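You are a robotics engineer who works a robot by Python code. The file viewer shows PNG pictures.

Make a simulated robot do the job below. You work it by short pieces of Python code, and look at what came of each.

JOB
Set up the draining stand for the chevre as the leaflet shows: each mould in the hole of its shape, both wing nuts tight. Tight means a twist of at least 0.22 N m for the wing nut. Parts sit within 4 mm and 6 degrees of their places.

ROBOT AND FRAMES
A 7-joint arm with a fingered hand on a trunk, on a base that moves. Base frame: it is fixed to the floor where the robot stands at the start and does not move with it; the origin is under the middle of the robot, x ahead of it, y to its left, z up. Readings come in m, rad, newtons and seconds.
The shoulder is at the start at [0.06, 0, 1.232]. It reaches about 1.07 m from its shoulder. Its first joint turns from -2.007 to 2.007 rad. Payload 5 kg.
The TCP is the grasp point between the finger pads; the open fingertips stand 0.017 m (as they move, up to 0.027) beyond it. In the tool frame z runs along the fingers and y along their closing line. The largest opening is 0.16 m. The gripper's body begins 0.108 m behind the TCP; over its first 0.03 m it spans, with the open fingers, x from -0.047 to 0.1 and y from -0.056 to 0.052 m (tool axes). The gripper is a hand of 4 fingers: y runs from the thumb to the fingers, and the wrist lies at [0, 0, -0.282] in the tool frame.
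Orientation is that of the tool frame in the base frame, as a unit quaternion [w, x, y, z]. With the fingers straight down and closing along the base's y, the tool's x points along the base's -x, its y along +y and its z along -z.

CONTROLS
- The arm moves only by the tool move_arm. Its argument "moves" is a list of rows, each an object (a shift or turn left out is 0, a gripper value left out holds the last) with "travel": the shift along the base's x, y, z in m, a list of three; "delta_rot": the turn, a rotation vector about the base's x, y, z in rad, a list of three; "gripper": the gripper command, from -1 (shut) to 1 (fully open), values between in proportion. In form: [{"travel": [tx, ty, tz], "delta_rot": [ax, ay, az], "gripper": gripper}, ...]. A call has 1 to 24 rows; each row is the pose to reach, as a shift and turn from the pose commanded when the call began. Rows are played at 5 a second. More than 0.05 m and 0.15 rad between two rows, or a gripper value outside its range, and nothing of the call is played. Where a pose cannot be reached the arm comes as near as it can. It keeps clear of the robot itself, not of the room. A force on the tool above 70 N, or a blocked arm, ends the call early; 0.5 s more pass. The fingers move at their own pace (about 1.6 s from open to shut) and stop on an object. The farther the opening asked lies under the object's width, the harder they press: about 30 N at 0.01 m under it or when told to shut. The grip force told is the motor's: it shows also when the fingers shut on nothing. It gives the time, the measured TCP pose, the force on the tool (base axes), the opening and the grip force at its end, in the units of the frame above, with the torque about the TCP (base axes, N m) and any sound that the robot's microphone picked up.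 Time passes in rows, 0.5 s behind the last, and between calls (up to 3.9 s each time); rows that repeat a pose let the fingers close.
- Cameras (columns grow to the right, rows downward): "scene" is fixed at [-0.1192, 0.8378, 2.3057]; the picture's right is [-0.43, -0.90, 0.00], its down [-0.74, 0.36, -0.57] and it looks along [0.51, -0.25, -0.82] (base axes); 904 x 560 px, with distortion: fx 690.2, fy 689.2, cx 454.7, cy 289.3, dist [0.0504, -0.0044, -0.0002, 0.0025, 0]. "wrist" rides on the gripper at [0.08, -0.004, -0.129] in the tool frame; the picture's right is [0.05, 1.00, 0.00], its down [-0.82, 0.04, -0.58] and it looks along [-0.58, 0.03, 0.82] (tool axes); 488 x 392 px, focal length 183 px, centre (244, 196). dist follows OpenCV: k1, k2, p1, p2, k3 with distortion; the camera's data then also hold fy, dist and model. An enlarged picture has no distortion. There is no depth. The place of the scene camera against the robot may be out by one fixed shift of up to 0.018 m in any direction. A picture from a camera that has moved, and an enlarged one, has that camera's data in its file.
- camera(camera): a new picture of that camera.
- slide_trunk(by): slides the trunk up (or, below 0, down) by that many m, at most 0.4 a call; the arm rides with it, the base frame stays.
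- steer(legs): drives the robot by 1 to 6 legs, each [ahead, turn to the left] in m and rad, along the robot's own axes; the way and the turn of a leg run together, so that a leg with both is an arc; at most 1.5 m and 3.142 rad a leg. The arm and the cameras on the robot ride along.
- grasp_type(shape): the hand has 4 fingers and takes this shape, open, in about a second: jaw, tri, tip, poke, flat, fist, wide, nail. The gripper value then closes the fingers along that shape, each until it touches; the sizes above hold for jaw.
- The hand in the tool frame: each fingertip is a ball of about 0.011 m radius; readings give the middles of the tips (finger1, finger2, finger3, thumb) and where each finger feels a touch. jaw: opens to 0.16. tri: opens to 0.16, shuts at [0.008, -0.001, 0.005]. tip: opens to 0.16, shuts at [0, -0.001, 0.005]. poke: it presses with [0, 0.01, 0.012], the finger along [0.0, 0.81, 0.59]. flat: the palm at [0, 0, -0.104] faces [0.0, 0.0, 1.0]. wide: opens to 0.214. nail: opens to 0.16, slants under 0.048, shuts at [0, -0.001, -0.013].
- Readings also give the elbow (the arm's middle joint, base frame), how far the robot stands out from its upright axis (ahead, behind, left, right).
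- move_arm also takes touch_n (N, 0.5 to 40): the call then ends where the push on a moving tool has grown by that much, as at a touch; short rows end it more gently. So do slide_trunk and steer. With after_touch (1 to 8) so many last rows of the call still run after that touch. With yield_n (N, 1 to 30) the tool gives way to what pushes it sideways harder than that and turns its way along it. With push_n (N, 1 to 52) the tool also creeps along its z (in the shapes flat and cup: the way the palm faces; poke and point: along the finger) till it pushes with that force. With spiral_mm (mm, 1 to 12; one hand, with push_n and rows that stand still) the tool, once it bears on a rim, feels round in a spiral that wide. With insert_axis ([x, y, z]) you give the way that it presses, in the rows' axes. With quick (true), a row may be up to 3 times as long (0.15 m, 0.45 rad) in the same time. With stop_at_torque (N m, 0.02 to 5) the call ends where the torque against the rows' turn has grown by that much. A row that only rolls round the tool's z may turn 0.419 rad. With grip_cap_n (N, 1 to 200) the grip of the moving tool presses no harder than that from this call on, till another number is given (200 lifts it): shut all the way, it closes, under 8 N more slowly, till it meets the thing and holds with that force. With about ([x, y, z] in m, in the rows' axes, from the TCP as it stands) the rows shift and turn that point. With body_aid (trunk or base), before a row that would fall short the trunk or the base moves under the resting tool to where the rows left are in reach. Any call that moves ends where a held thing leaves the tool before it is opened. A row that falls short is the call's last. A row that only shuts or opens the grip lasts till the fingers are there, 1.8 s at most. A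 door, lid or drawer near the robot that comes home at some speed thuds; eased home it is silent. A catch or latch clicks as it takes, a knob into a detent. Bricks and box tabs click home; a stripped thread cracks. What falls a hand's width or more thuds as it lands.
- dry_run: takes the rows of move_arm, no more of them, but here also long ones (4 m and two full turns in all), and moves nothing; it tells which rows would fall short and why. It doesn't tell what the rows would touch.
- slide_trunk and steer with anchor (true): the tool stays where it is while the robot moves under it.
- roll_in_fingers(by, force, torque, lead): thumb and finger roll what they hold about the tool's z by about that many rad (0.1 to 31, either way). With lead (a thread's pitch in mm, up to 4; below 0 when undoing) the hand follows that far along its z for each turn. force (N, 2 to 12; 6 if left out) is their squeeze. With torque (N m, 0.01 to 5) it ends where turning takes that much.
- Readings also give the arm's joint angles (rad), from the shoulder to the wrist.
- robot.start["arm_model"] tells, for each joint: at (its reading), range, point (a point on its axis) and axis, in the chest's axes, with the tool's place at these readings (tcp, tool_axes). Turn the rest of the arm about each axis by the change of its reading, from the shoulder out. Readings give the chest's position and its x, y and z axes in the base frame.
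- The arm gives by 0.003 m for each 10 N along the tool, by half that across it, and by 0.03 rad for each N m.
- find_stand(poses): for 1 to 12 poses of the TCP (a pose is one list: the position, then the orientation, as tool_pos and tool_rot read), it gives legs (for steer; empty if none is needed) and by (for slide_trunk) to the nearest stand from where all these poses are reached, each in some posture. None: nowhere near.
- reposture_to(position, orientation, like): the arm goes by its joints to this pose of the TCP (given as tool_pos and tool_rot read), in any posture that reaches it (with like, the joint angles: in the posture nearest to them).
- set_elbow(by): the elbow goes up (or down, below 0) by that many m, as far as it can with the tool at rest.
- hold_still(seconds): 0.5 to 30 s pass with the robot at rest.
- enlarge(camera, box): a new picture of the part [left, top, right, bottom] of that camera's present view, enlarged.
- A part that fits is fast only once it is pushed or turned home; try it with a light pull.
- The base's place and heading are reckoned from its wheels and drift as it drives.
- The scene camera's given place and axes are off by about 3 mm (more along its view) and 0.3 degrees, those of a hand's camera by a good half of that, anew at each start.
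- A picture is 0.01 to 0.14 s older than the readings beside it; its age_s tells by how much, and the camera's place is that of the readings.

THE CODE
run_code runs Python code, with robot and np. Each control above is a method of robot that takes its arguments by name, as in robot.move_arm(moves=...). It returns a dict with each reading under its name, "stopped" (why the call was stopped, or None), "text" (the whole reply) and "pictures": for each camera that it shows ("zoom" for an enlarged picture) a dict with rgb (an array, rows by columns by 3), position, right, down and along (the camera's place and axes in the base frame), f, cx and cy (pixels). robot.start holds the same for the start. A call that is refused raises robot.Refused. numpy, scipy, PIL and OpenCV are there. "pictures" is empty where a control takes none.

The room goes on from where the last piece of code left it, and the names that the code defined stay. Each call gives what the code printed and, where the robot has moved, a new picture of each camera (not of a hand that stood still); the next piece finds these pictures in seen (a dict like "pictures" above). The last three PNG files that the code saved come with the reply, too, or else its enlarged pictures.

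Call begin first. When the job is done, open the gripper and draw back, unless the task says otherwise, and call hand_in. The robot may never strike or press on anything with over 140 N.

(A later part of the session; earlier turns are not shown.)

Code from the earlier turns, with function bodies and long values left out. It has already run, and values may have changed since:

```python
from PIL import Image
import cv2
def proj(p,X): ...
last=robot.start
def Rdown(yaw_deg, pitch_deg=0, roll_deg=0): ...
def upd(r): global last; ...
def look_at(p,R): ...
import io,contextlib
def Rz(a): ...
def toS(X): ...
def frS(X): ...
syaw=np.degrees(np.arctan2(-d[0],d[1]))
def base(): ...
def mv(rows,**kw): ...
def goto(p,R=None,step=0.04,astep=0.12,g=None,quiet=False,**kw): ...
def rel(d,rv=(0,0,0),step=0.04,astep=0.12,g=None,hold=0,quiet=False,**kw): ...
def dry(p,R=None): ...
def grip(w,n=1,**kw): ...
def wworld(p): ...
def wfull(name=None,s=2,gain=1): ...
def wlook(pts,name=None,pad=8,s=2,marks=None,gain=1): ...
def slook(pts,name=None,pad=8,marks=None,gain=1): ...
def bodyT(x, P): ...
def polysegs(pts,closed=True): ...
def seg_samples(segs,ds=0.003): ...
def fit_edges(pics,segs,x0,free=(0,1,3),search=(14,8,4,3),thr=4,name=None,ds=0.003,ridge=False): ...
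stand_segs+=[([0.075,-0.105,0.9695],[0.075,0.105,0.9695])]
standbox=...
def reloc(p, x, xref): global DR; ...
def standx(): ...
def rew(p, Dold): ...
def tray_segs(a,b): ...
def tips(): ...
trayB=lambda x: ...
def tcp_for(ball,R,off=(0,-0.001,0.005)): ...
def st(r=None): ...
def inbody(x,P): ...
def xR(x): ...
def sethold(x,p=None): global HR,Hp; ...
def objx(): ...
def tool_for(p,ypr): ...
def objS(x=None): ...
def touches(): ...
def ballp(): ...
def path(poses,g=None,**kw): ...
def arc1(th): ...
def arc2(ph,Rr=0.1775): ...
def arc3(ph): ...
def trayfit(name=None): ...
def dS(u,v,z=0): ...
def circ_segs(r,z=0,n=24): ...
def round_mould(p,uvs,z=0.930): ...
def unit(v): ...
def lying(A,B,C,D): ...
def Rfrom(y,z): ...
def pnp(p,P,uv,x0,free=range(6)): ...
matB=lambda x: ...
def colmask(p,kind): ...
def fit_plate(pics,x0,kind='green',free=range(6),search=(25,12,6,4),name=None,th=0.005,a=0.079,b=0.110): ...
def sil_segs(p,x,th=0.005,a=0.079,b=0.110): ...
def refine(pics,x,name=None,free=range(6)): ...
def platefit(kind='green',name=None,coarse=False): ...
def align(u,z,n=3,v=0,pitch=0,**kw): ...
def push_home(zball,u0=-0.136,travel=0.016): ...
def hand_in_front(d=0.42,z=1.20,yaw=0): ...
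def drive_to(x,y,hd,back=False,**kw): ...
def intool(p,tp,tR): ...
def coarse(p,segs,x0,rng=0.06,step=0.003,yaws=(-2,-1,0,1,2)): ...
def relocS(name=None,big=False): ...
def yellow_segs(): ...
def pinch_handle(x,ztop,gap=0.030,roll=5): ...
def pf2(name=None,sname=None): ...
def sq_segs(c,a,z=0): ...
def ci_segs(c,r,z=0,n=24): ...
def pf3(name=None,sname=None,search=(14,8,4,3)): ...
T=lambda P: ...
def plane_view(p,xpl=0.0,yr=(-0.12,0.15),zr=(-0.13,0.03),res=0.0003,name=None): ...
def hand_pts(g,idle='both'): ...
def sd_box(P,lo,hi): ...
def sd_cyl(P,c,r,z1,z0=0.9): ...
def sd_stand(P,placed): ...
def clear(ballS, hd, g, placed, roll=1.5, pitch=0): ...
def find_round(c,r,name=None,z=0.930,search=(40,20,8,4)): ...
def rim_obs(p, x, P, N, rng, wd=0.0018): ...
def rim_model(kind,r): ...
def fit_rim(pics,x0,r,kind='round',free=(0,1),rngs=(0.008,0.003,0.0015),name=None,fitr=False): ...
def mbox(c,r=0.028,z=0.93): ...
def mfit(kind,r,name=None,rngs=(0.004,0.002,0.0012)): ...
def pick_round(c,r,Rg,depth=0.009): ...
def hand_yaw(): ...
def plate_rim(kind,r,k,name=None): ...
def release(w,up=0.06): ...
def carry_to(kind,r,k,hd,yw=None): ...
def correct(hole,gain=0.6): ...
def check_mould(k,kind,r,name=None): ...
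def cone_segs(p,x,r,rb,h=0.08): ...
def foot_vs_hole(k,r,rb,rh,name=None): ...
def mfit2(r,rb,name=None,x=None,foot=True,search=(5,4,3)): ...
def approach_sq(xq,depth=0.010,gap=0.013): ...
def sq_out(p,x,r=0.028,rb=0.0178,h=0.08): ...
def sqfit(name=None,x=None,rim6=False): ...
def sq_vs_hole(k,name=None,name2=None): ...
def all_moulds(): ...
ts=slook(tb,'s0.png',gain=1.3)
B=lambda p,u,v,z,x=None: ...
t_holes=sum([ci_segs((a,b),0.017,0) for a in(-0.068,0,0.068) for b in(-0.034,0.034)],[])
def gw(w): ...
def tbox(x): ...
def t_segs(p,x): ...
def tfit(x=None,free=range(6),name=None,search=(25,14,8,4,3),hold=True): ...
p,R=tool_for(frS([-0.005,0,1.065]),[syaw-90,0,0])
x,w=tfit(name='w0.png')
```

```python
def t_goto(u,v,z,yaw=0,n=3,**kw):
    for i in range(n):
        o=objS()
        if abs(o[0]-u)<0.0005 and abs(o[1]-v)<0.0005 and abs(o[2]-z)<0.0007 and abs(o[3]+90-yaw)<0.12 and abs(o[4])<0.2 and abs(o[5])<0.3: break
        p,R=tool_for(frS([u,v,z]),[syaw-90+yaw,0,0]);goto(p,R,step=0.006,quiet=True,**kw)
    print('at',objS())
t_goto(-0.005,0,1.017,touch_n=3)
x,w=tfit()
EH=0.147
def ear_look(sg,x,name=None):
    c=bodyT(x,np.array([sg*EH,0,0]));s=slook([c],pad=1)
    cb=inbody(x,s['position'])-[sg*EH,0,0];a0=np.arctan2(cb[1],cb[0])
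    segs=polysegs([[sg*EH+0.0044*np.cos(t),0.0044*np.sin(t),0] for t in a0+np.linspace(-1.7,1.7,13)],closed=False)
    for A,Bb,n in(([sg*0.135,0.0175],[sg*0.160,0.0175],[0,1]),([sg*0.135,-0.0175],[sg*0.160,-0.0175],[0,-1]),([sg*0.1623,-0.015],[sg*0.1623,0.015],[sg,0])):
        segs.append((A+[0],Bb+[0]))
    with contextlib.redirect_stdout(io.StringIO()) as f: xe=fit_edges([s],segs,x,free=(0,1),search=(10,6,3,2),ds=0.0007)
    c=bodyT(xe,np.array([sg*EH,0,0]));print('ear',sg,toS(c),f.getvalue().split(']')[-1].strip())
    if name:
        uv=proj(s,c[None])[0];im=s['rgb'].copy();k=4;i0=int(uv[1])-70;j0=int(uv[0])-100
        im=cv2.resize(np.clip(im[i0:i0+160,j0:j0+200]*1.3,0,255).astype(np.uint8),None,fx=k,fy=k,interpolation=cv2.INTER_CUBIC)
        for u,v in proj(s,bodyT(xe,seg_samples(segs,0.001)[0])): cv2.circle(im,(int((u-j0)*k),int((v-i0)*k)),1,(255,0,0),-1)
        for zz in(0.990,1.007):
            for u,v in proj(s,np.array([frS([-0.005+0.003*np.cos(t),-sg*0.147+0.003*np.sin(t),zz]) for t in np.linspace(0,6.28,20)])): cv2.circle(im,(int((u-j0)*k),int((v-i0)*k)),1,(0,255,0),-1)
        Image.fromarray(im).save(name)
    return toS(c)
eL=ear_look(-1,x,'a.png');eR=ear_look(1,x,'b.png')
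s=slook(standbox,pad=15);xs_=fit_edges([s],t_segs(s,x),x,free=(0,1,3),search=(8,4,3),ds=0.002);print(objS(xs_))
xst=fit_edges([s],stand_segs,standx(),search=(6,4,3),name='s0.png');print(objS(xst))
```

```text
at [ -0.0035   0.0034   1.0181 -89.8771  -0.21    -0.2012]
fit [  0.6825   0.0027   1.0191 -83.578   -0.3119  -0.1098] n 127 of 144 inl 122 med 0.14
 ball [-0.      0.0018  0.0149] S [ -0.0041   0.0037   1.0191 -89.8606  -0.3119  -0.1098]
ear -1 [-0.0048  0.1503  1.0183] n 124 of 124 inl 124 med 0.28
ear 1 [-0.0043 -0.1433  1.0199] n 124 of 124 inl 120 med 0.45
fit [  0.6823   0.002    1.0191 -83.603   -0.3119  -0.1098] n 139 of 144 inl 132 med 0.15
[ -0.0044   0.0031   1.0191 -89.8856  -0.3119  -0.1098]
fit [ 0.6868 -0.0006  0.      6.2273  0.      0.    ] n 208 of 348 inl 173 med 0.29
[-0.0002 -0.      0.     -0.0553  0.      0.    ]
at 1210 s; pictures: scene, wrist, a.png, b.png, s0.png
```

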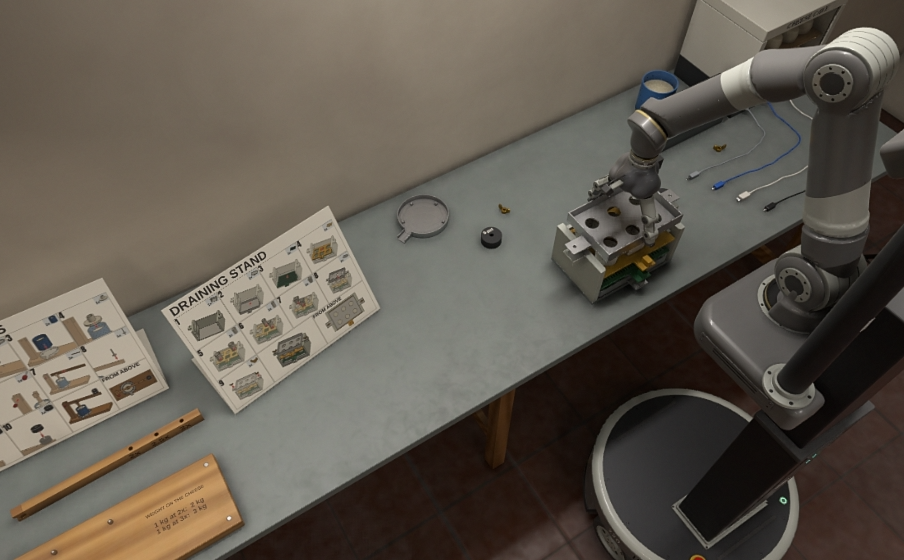

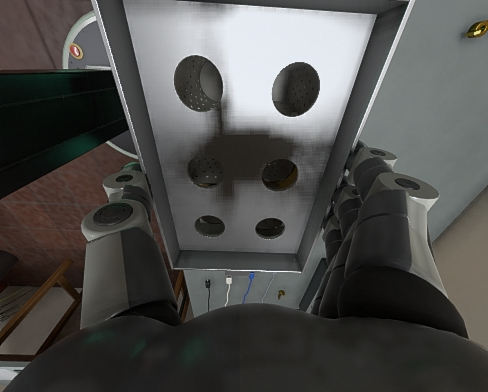

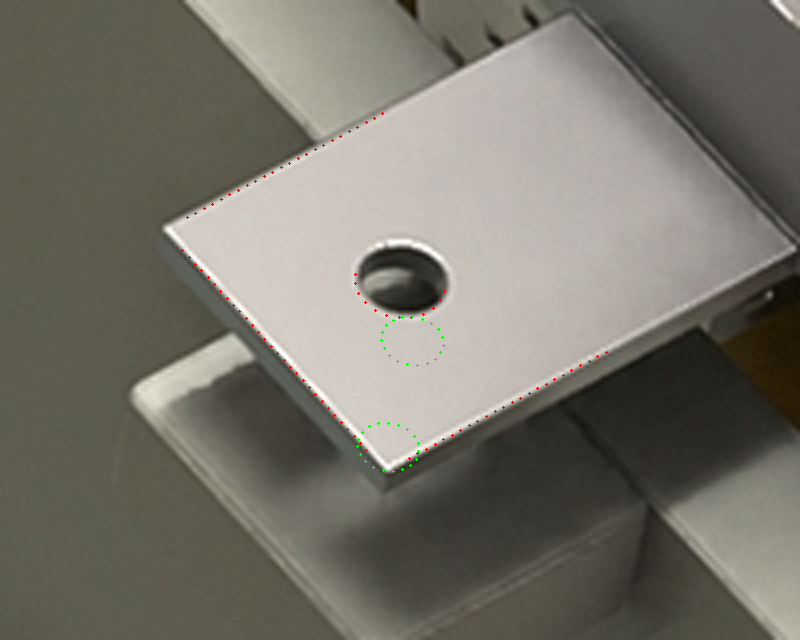

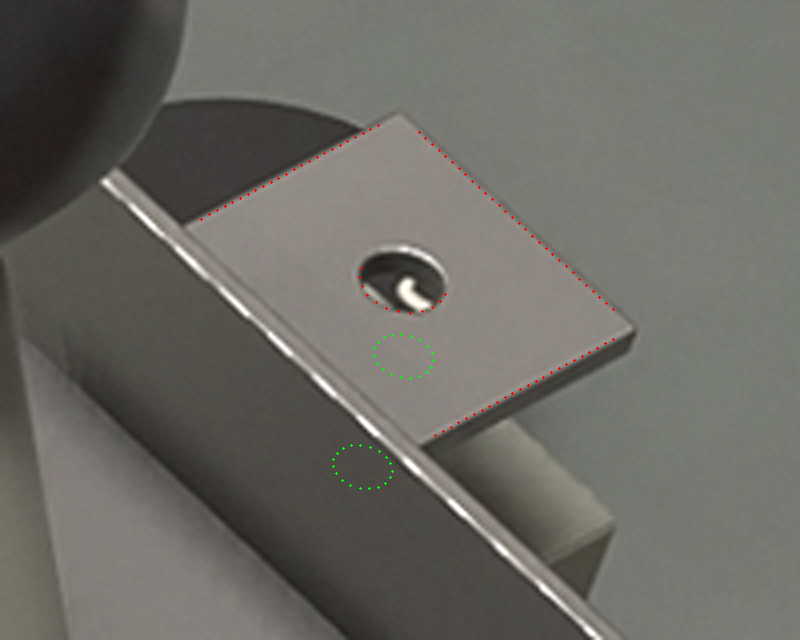

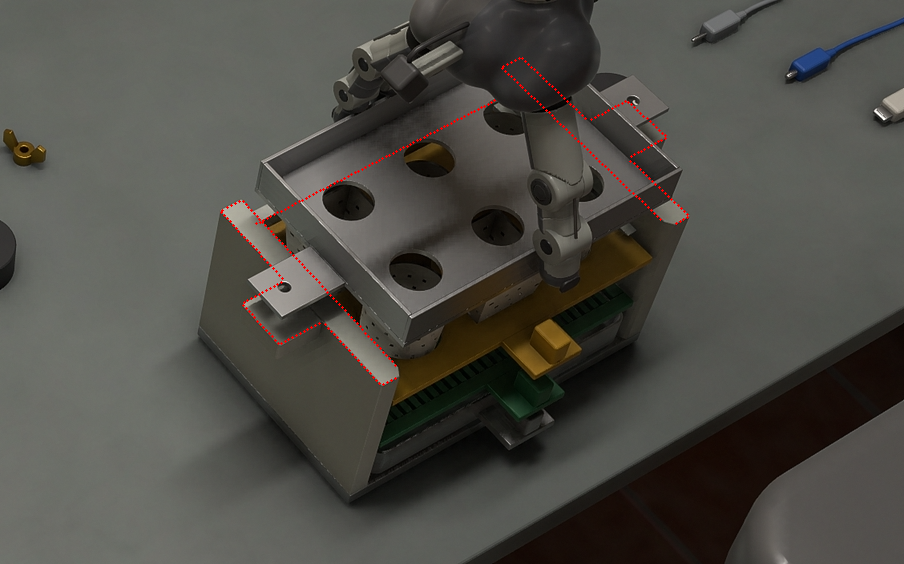

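```python
def crop(p,c,name,marks=None,hw=(60,45),k=7,gain=1.3):
    uv=proj(p,np.array(c,float)[None])[0];j0=int(uv[0])-hw[0];i0=int(uv[1])-hw[1]
    im=np.pad(p['rgb'],((200,200),(200,200),(0,0)))[i0+200:i0+200+2*hw[1],j0+200:j0+200+2*hw[0]]
    im=cv2.resize(np.clip(im*gain,0,255).astype(np.uint8),None,fx=k,fy=k,interpolation=cv2.INTER_CUBIC)
    if marks is not None:
        for u,v in proj(p,np.array(marks)): cv2.circle(im,(int((u-j0)*k),int((v-i0)*k)),1,(0,255,0),-1)
    if name: Image.fromarray(im).save(name)
    return im
def stud_marks(sv): return [frS([-0.005+0.003*np.cos(t),sv*0.147+0.003*np.sin(t),zz]) for t in np.linspace(0,6.28,24) for zz in(0.99,1.007)]
crop(ts,frS([-0.005,0.147,0.998]),'s0.png',stud_marks(1),hw=(40,30),k=10)
def t_meas(names=(None,None)):
    with contextlib.redirect_stdout(io.StringIO()):
        x,w=tfit();eL=ear_look(-1,x,names[0]);eR=ear_look(1,x,names[1])
    dL=eL-[-0.005,0.147,0];dR=eR-[-0.005,-0.147,0];print('L',dL,'R',dR,'wrist',objS(x)[:2],'tilt',x[4:]);return dL,dR
def t_fix(dL,dR,z=None,gain=0.7,**kw):
    m=(dL+dR)/2;yaw=(dR[0]-dL[0])/0.294;tl=(dL[2]-dR[2])/0.294
    rv=-gain*(np.array([0,0,yaw])+Rz(syaw).apply([tl,0,0]))
    return rel(dS(-gain*m[0],-gain*m[1],0 if z is None else z-m[2]),rv,step=0.002,quiet=True,**kw)
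dL,dR=t_meas()
for i in range(5):
    t_fix(dL,dR,1.0135 if i<2 else None,touch_n=3);dL,dR=t_meas(('a.png','b.png'))
    if max(np.abs(dL[:2]).max(),np.abs(dR[:2]).max())<0.0007 and i>=1: break
st()
```

```text
L [0.0002 0.0033 1.0183] R [0.0008 0.0037 1.0199] wrist [-0.0041  0.0037] tilt [-0.3086 -0.0499]
L [0.0008 0.0015 1.0133] R [0.0015 0.0018 1.0125] wrist [-0.0044  0.0012] tilt [0.1458 0.2349]
L [-0.0001  0.0005  1.0139] R [0.0005 0.0013 1.0135] wrist [-0.0048 -0.0015] tilt [0.0758 0.1181]
L [-0.      0.0004  1.0139] R [0.0006 0.0011 1.0135] wrist [-0.0048 -0.0015] tilt [0.084  0.1936]
L [-0.0004  0.0006  1.0146] R [0.0007 0.0008 1.0134] wrist [-0.0047 -0.0011] tilt [0.2224 0.1191]
L [ 0.0019 -0.0007  1.0115] R [ 0.0004 -0.0006  1.0123] wrist [-0.0042 -0.0005] tilt [-0.1481  0.0211]
t 1213.3 pos [ 0.6857 -0.0029  1.0323] S [-0.0016 -0.0022] ypr [-84.1   0.3   0. ] Fs [-0.5  0.7 -5. ] Ms [-0.01 -0.01 -0.02] gap 0.1556 gf 30.2  {'touch': [[0.0303, 0.0736, -0.0009], [0.0002, 0.0747, -0.0013], [-0.0301, 0.0749, -0.0021], [0.0005, -0.077, -0.0067]]}
at 1213 s; pictures: scene, wrist, s0.png, a.png, b.png
```

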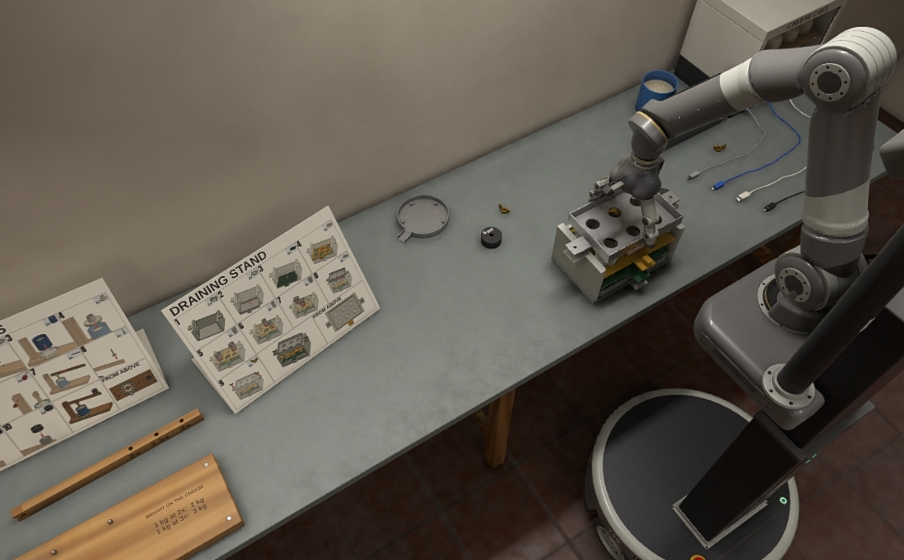

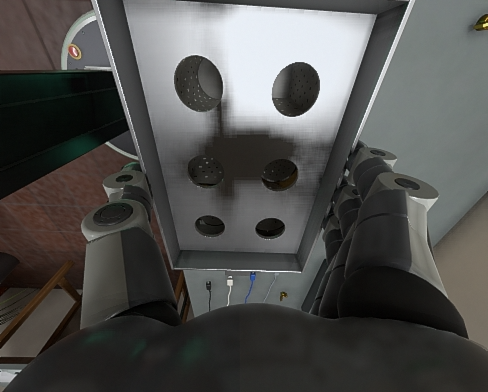

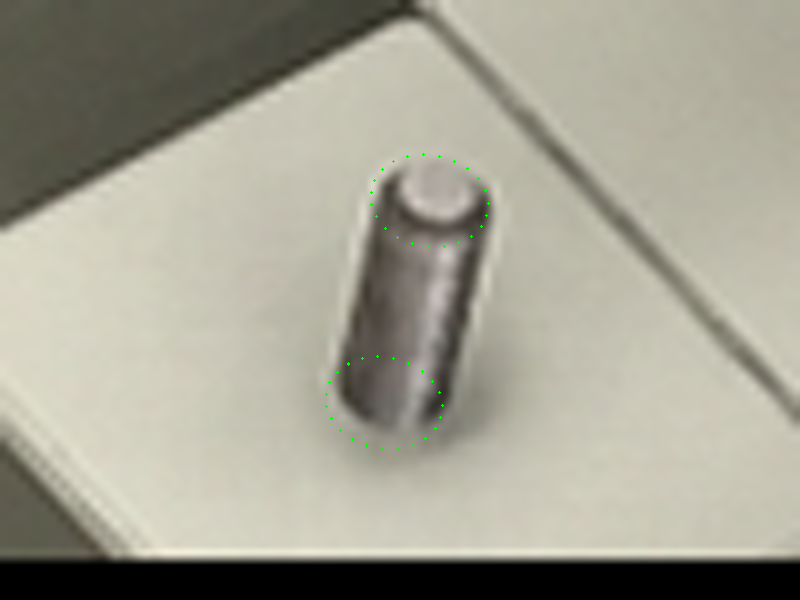

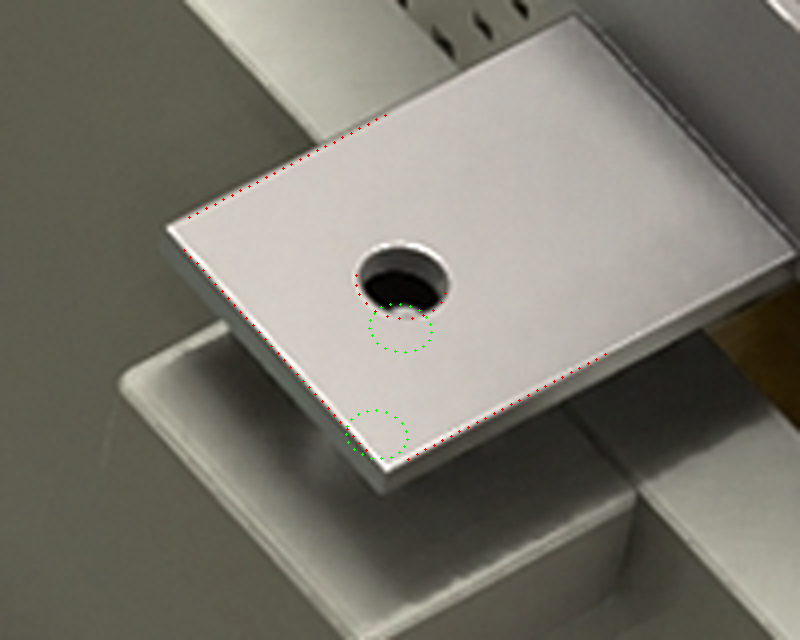

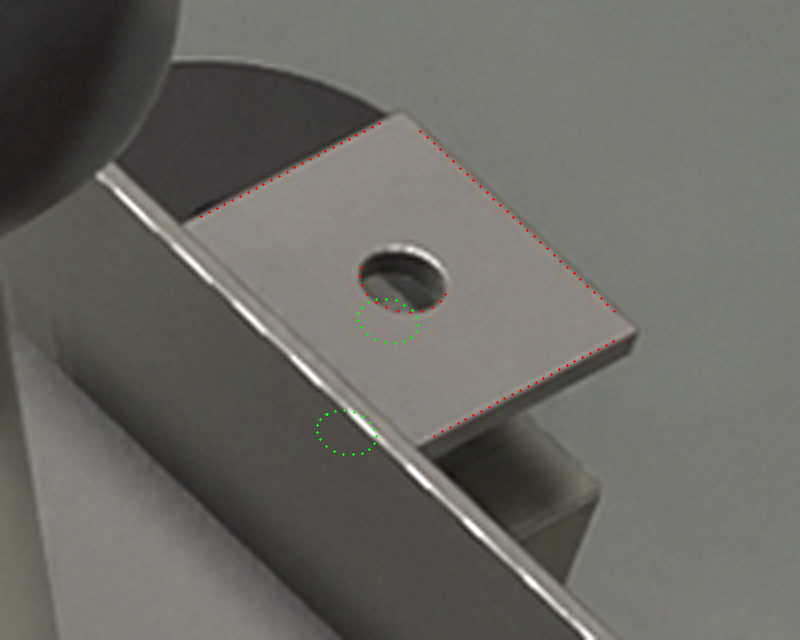

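```python
r=rel(dS(-0.0005,0,-0.009),step=0.001,touch_n=3)
dL,dR=t_meas(('a.png','b.png'))
```

```text
t 1214.8 pos [ 0.6854 -0.0034  1.031 ] S [-0.002  -0.0027] ypr [-84.1   0.4  -0.1] Fs [ 0.7  0.8 -4.8] Ms [ 0.02  0.01 -0.05] gap 0.1556 gf 29.8 STOP: stopped in row 5: the force on the tool changed by as much as was asked; the commanded pose now lies on the row's line, as far along as the tool got {'touch': [[0.0302, 0.074, -0.0003], [-0.0004, 0.0754, -0.0012], [-0.0298, 0.0752, -0.0026], [0.0007, -0.0772, -0.0067]], 'stopped in row 5': "the force on the tool changed by as much as was asked; the commanded pose now lies on the row's line, as far along as the tool got"}
L [ 0.0021 -0.002   1.0109] R [ 0.0004 -0.0013  1.0122] wrist [-0.003  -0.0022] tilt [-0.2588 -0.0495]
at 1215 s; pictures: scene, wrist, a.png, b.png
```

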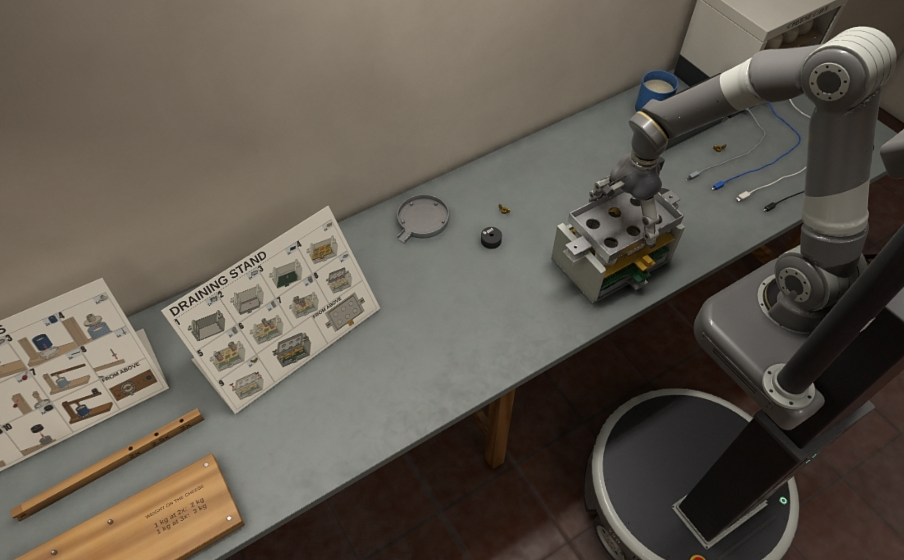

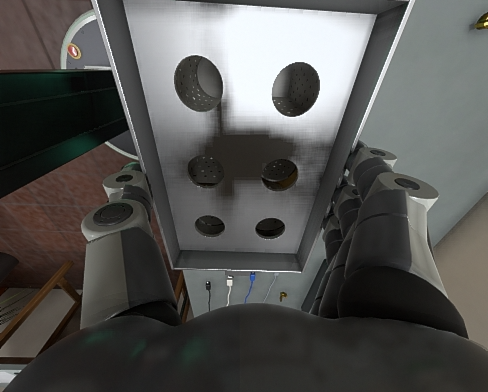

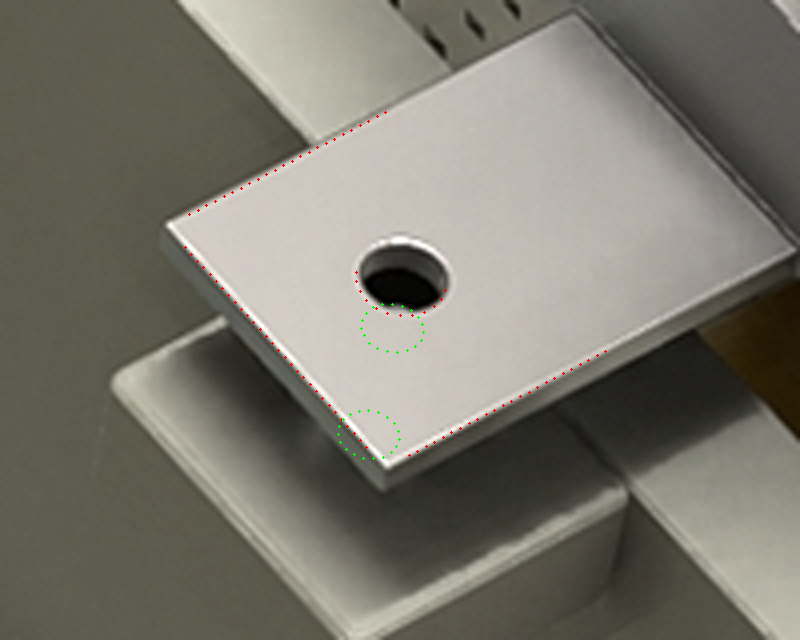

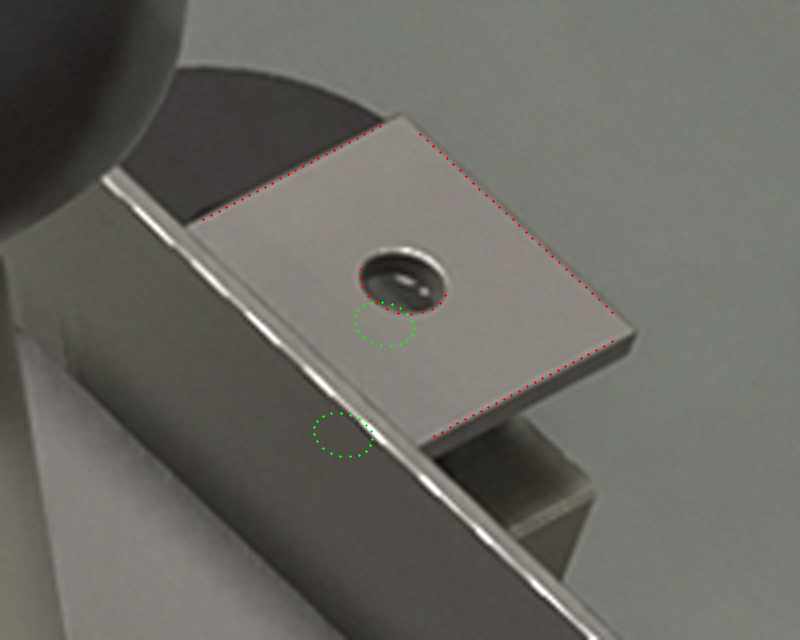

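```python
t_fix(dL,dR,1.0122,gain=1.0,touch_n=3);dL,dR=t_meas()
for i in range(3):
    if max(np.hypot(*dL[:2]),np.hypot(*dR[:2]))<0.0012: break
    t_fix(dL,dR,None,gain=0.7,touch_n=3);dL,dR=t_meas()
m=(dL+dR)/2
r=rel(dS(-0.5*m[0],-0.5*m[1],-0.008),step=0.001,touch_n=3.5)
dL,dR=t_meas(('a.png','b.png'))
```

```text
L [-0.0022  0.0005  1.0124] R [-0.001   0.0009  1.0115] wrist [-0.006  -0.0009] tilt [0.1696 0.376 ]
L [-0.0002 -0.001   1.0115] R [ 0.0003 -0.0006  1.0112] wrist [-0.0048 -0.0011] tilt [0.0573 0.0641]
t 1218.6 pos [ 0.6828 -0.0022  1.0226] S [-0.0044 -0.0012] ypr [-83.6   0.6   0. ] Fs [-0.2  0.  -4.8] Ms [-0.   -0.02  0.02] gap 0.1556 gf 29.9  {'touch': [[0.0295, 0.074, -0.0013], [-0.0003, 0.075, -0.0013], [-0.0294, 0.0755, -0.0013], [0.0002, -0.0769, -0.0072]]}
L [-0.0008 -0.      1.0039] R [-0.0006  0.0005  1.004 ] wrist [-0.0058  0.0001] tilt [-0.0149  0.1261]
at 1219 s; pictures: scene, wrist, a.png, b.png
```

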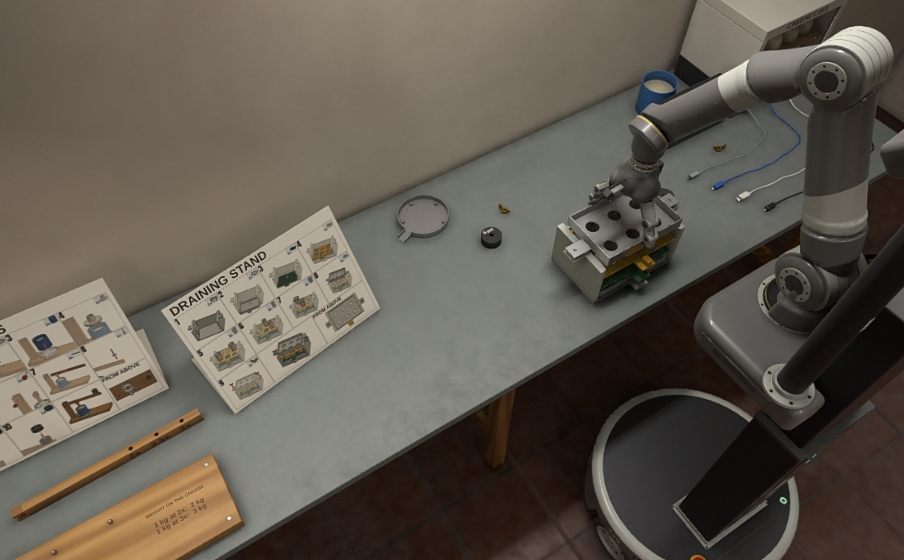

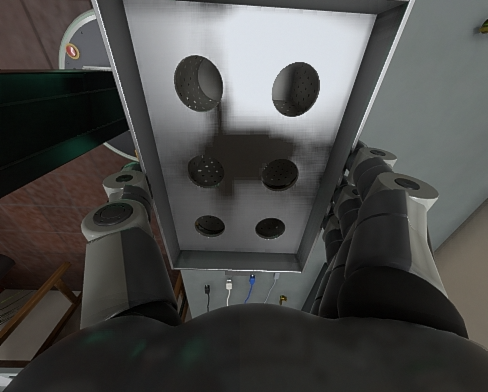

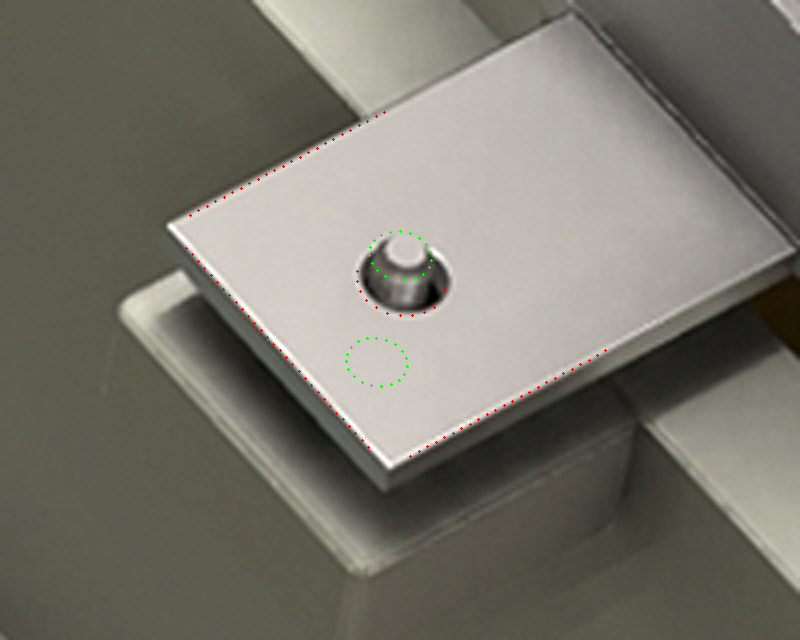

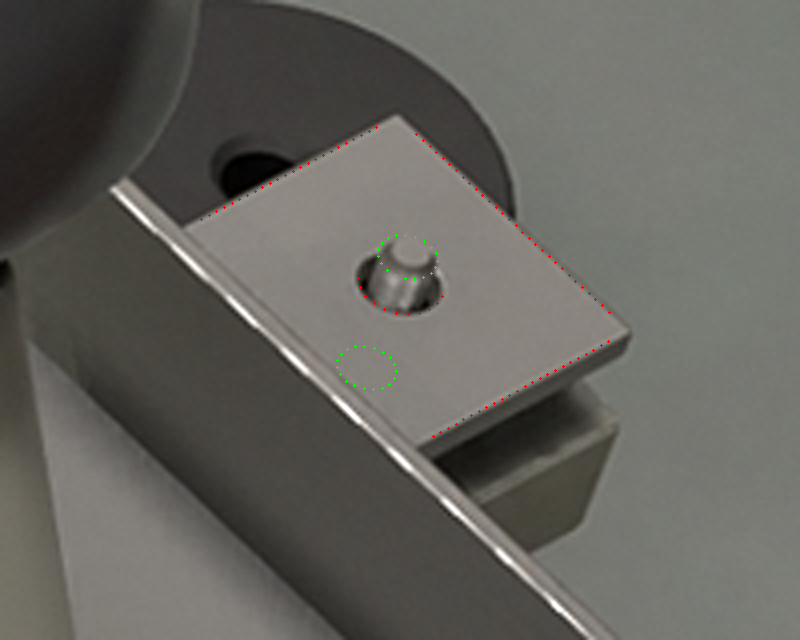

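```python
r=rel(dS(0.0004,-0.0002,-0.013),step=0.001,touch_n=4.5)
dL,dR=t_meas()
upd(robot.hold_still(seconds=0.5));st()
if (dL[2]+dR[2])/2<0.9955:
    mv([{'gripper':gw(0.176)}]*4);st()
    r=rel([0,0,0.035],step=0.005,touch_n=3);rel([0,0,0.07],quiet=True)
    look_at(frS([-0.03,0,1.14]),Rdown(syaw,-14))
    w=relocS('w0.png')
    xtf=fit_edges([w],t_holes,np.r_[frS([-0.005,0,0.9935]),syaw-90,0,0],free=range(6),search=(8,4,3),ds=0.002,name='w1.png');print(objS(xtf))
slook(standbox,'s0.png',pad=15)
```

```text
t 1221.8 pos [ 0.6856 -0.0015  1.0135] S [-0.0016 -0.0008] ypr [-83.8   0.4  -0.1] Fs [-0.2 -0.3 -1.3] Ms [-0.07  0.06  0.01] gap 0.1551 gf 30.4 STOP: stopped in row 13: the force on the tool changed by as much as was asked; the commanded pose now lies on the row's line, as far along as the tool got {'touch': [[0.0303, 0.0742, 0.0003], [-0.0004, 0.0745, -0.0005], [-0.0297, 0.0741, -0.0024], [0.0, -0.0776, -0.0069]], 'stopped in row 13': "the force on the tool changed by as much as was asked; the commanded pose now lies on the row's line, as far along as the tool got"}
L [-0.0001  0.0002  0.9949] R [0.     0.0009 0.9961] wrist [-0.0043  0.0005] tilt [-0.243   0.0681]
t 1222.3 pos [ 0.6856 -0.0015  1.0135] S [-0.0016 -0.0008] ypr [-83.8   0.4  -0.1] Fs [-0.2 -0.3 -2.4] Ms [-0.08  0.03  0.02] gap 0.1551 gf 30.1  {'touch': [[0.0298, 0.0738, 0.0001], [0.001, 0.074, -0.0003], [-0.0299, 0.0744, -0.0019], [0.0002, -0.0776, -0.0068]]}
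at 1222 s; pictures: scene, wrist, s0.png
```

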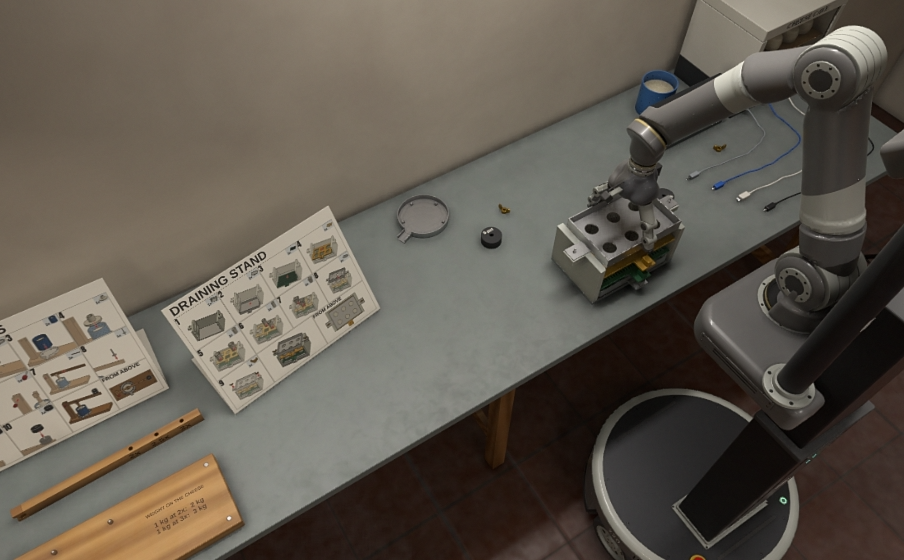

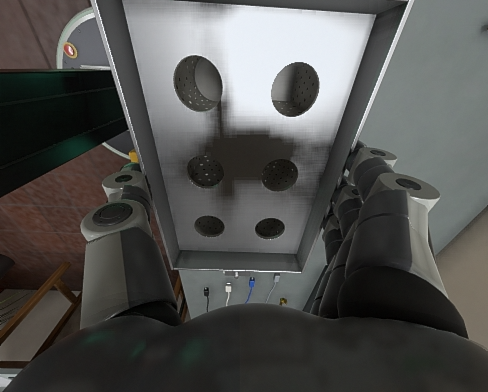

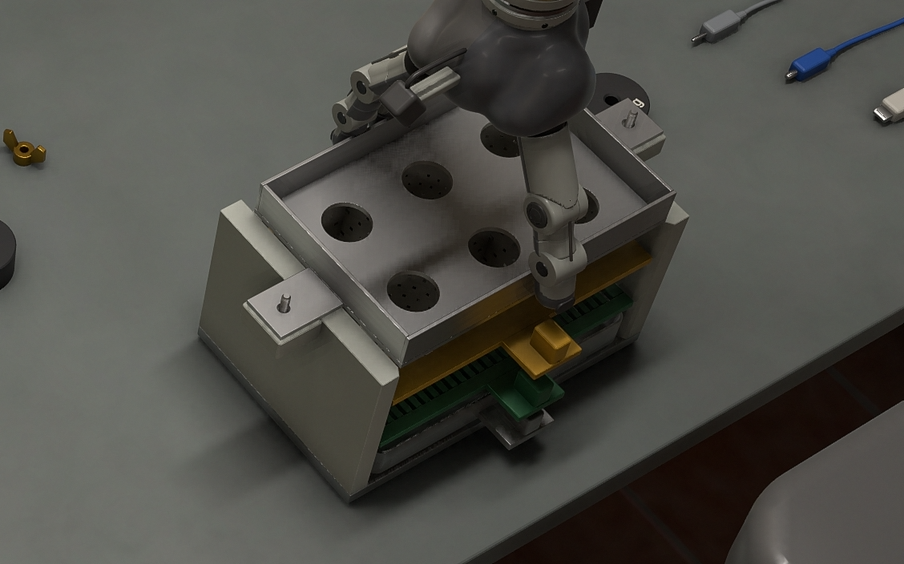

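```python
r=rel([0,0,-0.001],step=0.0005,touch_n=3)
mv([{'gripper':gw(0.176)}]*4);st()
r=rel([0,0,0.035],step=0.005,touch_n=3);assert not r['stopped'];rel([0,0,0.07],quiet=True)
mv([{'gripper':1}]*2)
look_at(frS([-0.03,0,1.14]),Rdown(syaw,-14))
w=relocS('w0.png')
xtf=fit_edges([w],t_segs(w,np.r_[frS([-0.005,0,0.994]),syaw-90,0,0]),np.r_[frS([-0.005,0,0.994]),syaw-90,0,0],free=range(6),search=(8,4,3),ds=0.002);print(objS(xtf))
eL=ear_look(-1,xtf,'a.png');eR=ear_look(1,xtf,'b.png')
```

```text
t 1223.7 pos [ 0.6845 -0.0006  1.0144] S [-0.0025  0.0002] ypr [-83.8   0.6   0.1] Fs [-1.5  0.1 -3.1] Ms [-0.08  0.08  0.01] gap 0.1552 gf 30.0 STOP: stopped in row 2: the force on the tool changed by as much as was asked; the commanded pose now lies on the row's line, as far along as the tool got {'touch': [[0.0295, 0.0746, 0.0006], [0.0, 0.0745, -0.0006], [-0.0299, 0.0742, -0.0019], [0.0005, -0.0784, -0.0073]], 'stopped in row 2': "the force on the tool changed by as much as was asked; the commanded pose now lies on the row's line, as far along as the tool got"}
t 1225.8 pos [ 0.6845 -0.0004  1.0143] S [-0.0025  0.0004] ypr [-83.8   0.6   0.2] Fs [ 0.   0.1 -0.5] Ms [-0.03 -0.01  0.01] gap 0.1746 gf 0.1  
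t 1227.7 pos [ 0.684  -0.0027  1.0483] S [-0.0033 -0.0018] ypr [-83.8   0.6   0.2] Fs [-0.7  0.3  0.6] Ms [-0.02 -0.02  0.  ] gap 0.1746 gf 0.0  
t 1233.3 pos [ 0.658  -0.0049  1.1422] S [-0.0293 -0.0011] ypr [ 5.9 13.9 -0.4] Fs [ 0.3  0.3 -0.2] Ms [0.01 0.01 0.02] gap 0.2128 gf 0.0  
fit [0.693  0.0008 0.     6.6009 0.     0.    ] n 275 of 348 inl 196 med 0.41
DR [ 0.1101  0.0092 -0.4505]
fit [  0.6758  -0.0013   0.9954 -83.7417   0.0539   0.266 ] n 144 of 144 inl 144 med 0.14
[ -0.0112   0.0005   0.9954 -90.0243   0.0539   0.266 ]
ear -1 [-0.0107  0.1484  0.9956] n 80 of 124 inl 76 med 0.07
ear 1 [-0.0104 -0.1462  0.9953] n 76 of 124 inl 70 med 0.13
at 1233 s; pictures: scene, wrist, w0.png, a.png, b.png
```

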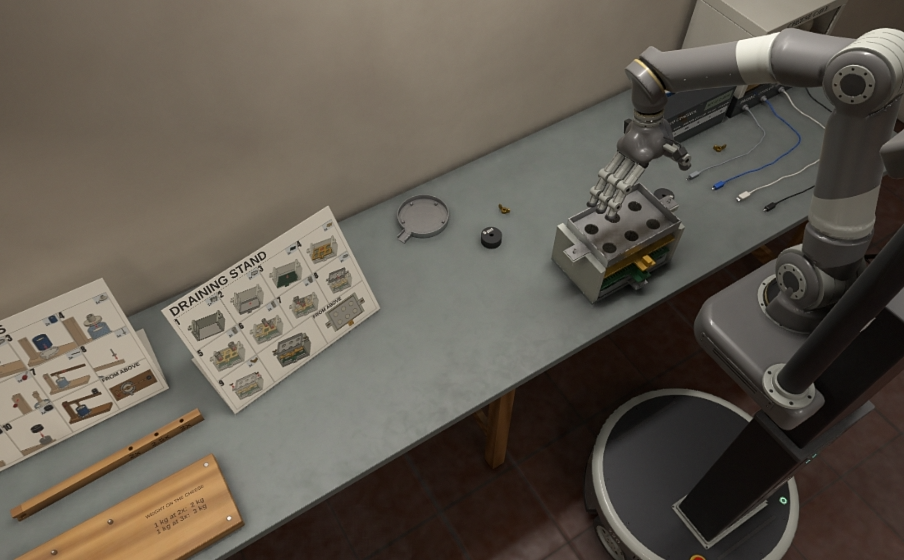

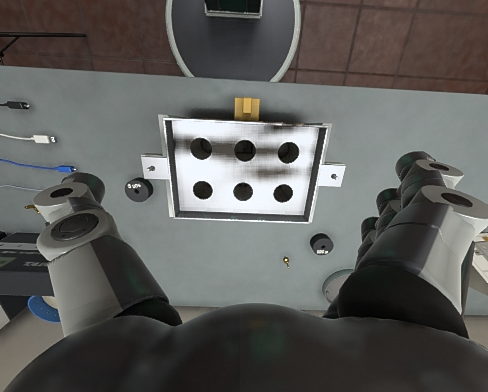

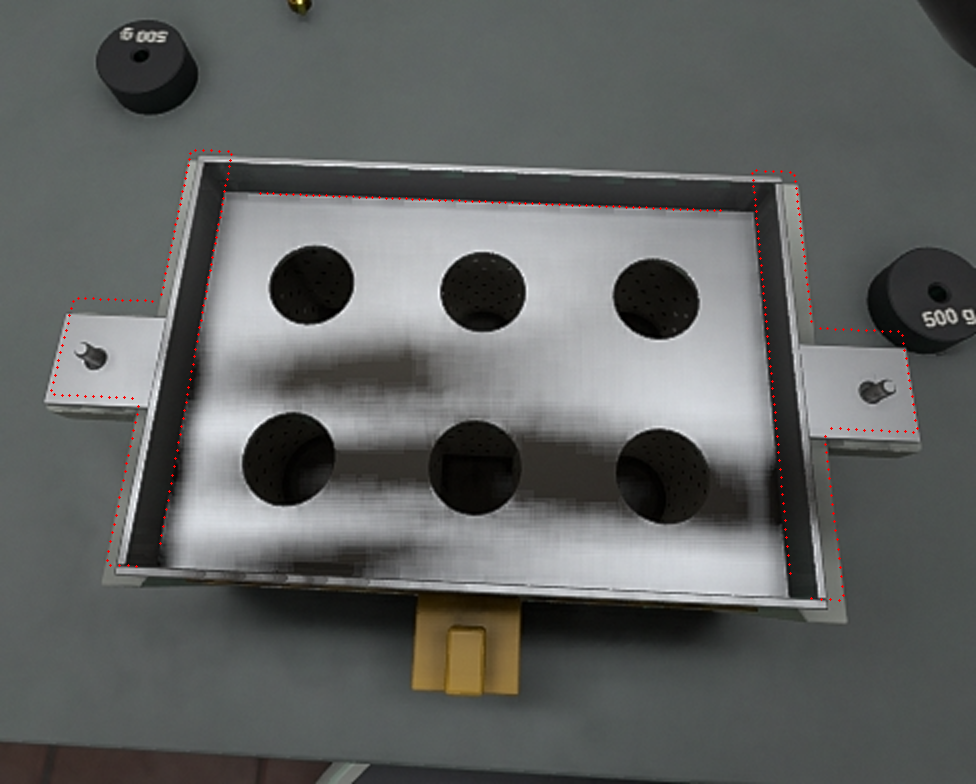

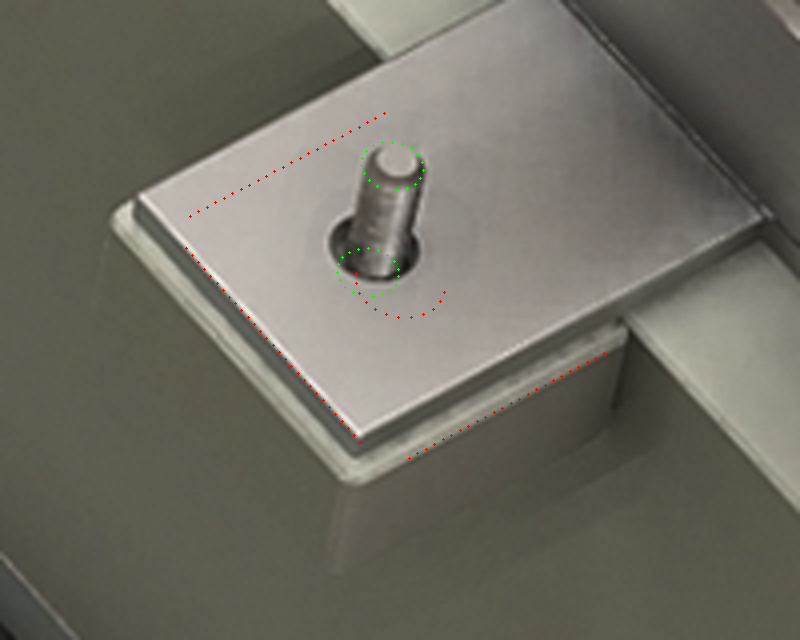

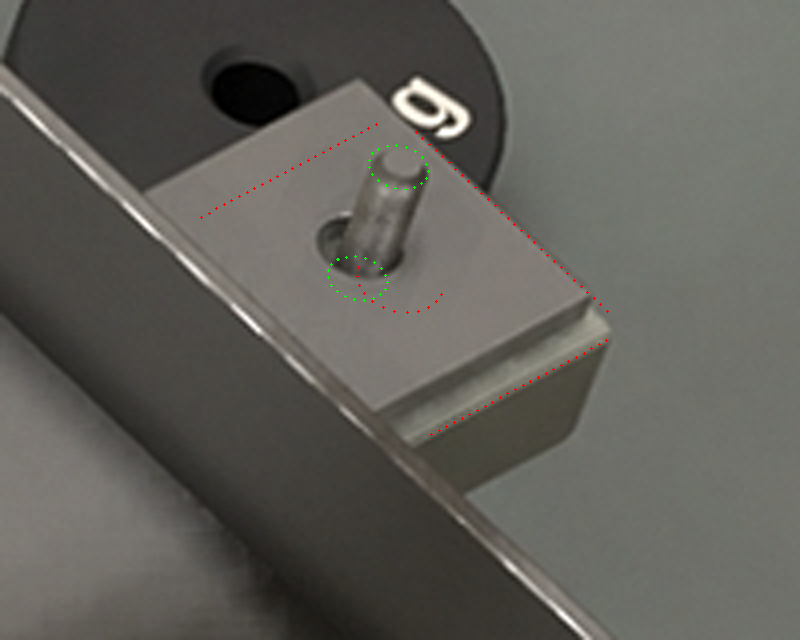

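```python
DR=np.array([0.116,0.0074,-0.1322])
s=slook(standbox,pad=15);x0=np.r_[frS([-0.005,0,0.9945]),syaw-90,0,0]
xT=fit_edges([s],t_segs(s,x0),x0,free=(0,1,3),search=(8,4,3),ds=0.002);print(objS(xT))
def relocT(name=None,big=False,search=(14,8,4,3)):
    w=wlook(tbox(xT),pad=30 if big else 8);x=xT.copy()
    if big: x=coarse(w,t_holes,x,rng=0.03,step=0.002)
    x=fit_edges([w],t_segs(w,x),x,search=search,ds=0.002,name=name);print(objS(x)-objS(xT));return x,w
x,w=relocT()
eL=ear_look(-1,xT);eR=ear_look(1,xT)
n1=np.array([0.961,0.174,0.85])
ns=slook([n1],pad=1);crop(ns,n1+[0,0,0.008],'s0.png',hw=(60,45),k=7)
goto([0.90,0.15,1.12],Rdown(10),quiet=True)
look_at([0.945,0.171,0.93],Rdown(10,0))
nw=wlook([n1+[0,0,0.008]],'w0.png',pad=1,gain=1.3);print(last['joint angles'])
```

```text
fit [  0.6823  -0.0008   0.9945 -83.5528   0.       0.    ] n 142 of 144 inl 137 med 0.09
[ -0.0047   0.0002   0.9945 -89.8354   0.       0.    ]
fit [  0.682    0.0001   0.9945 -83.4312   0.       0.    ] n 142 of 144 inl 142 med 0.31
[-0.0002  0.0009  0.      0.1217  0.      0.    ]
ear -1 [-0.0054  0.1478  0.9945] n 124 of 124 inl 124 med 0.48
ear 1 [-0.0044 -0.1466  0.9945] n 124 of 124 inl 117 med 0.5
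t 1237.2 pos [0.9424 0.1685 0.9277] S [0.2723 0.1401] ypr [10.3 -0.2  0.2] Fs [-0.1  0.2  0.1] Ms [ 0.01 -0.03 -0.01] gap 0.2128 gf 0.0  
[-0.129, 1.108, 0.307, 1.037, -0.653, 1.213, -1.532]
at 1237 s; pictures: scene, wrist, s0.png, w0.png
```

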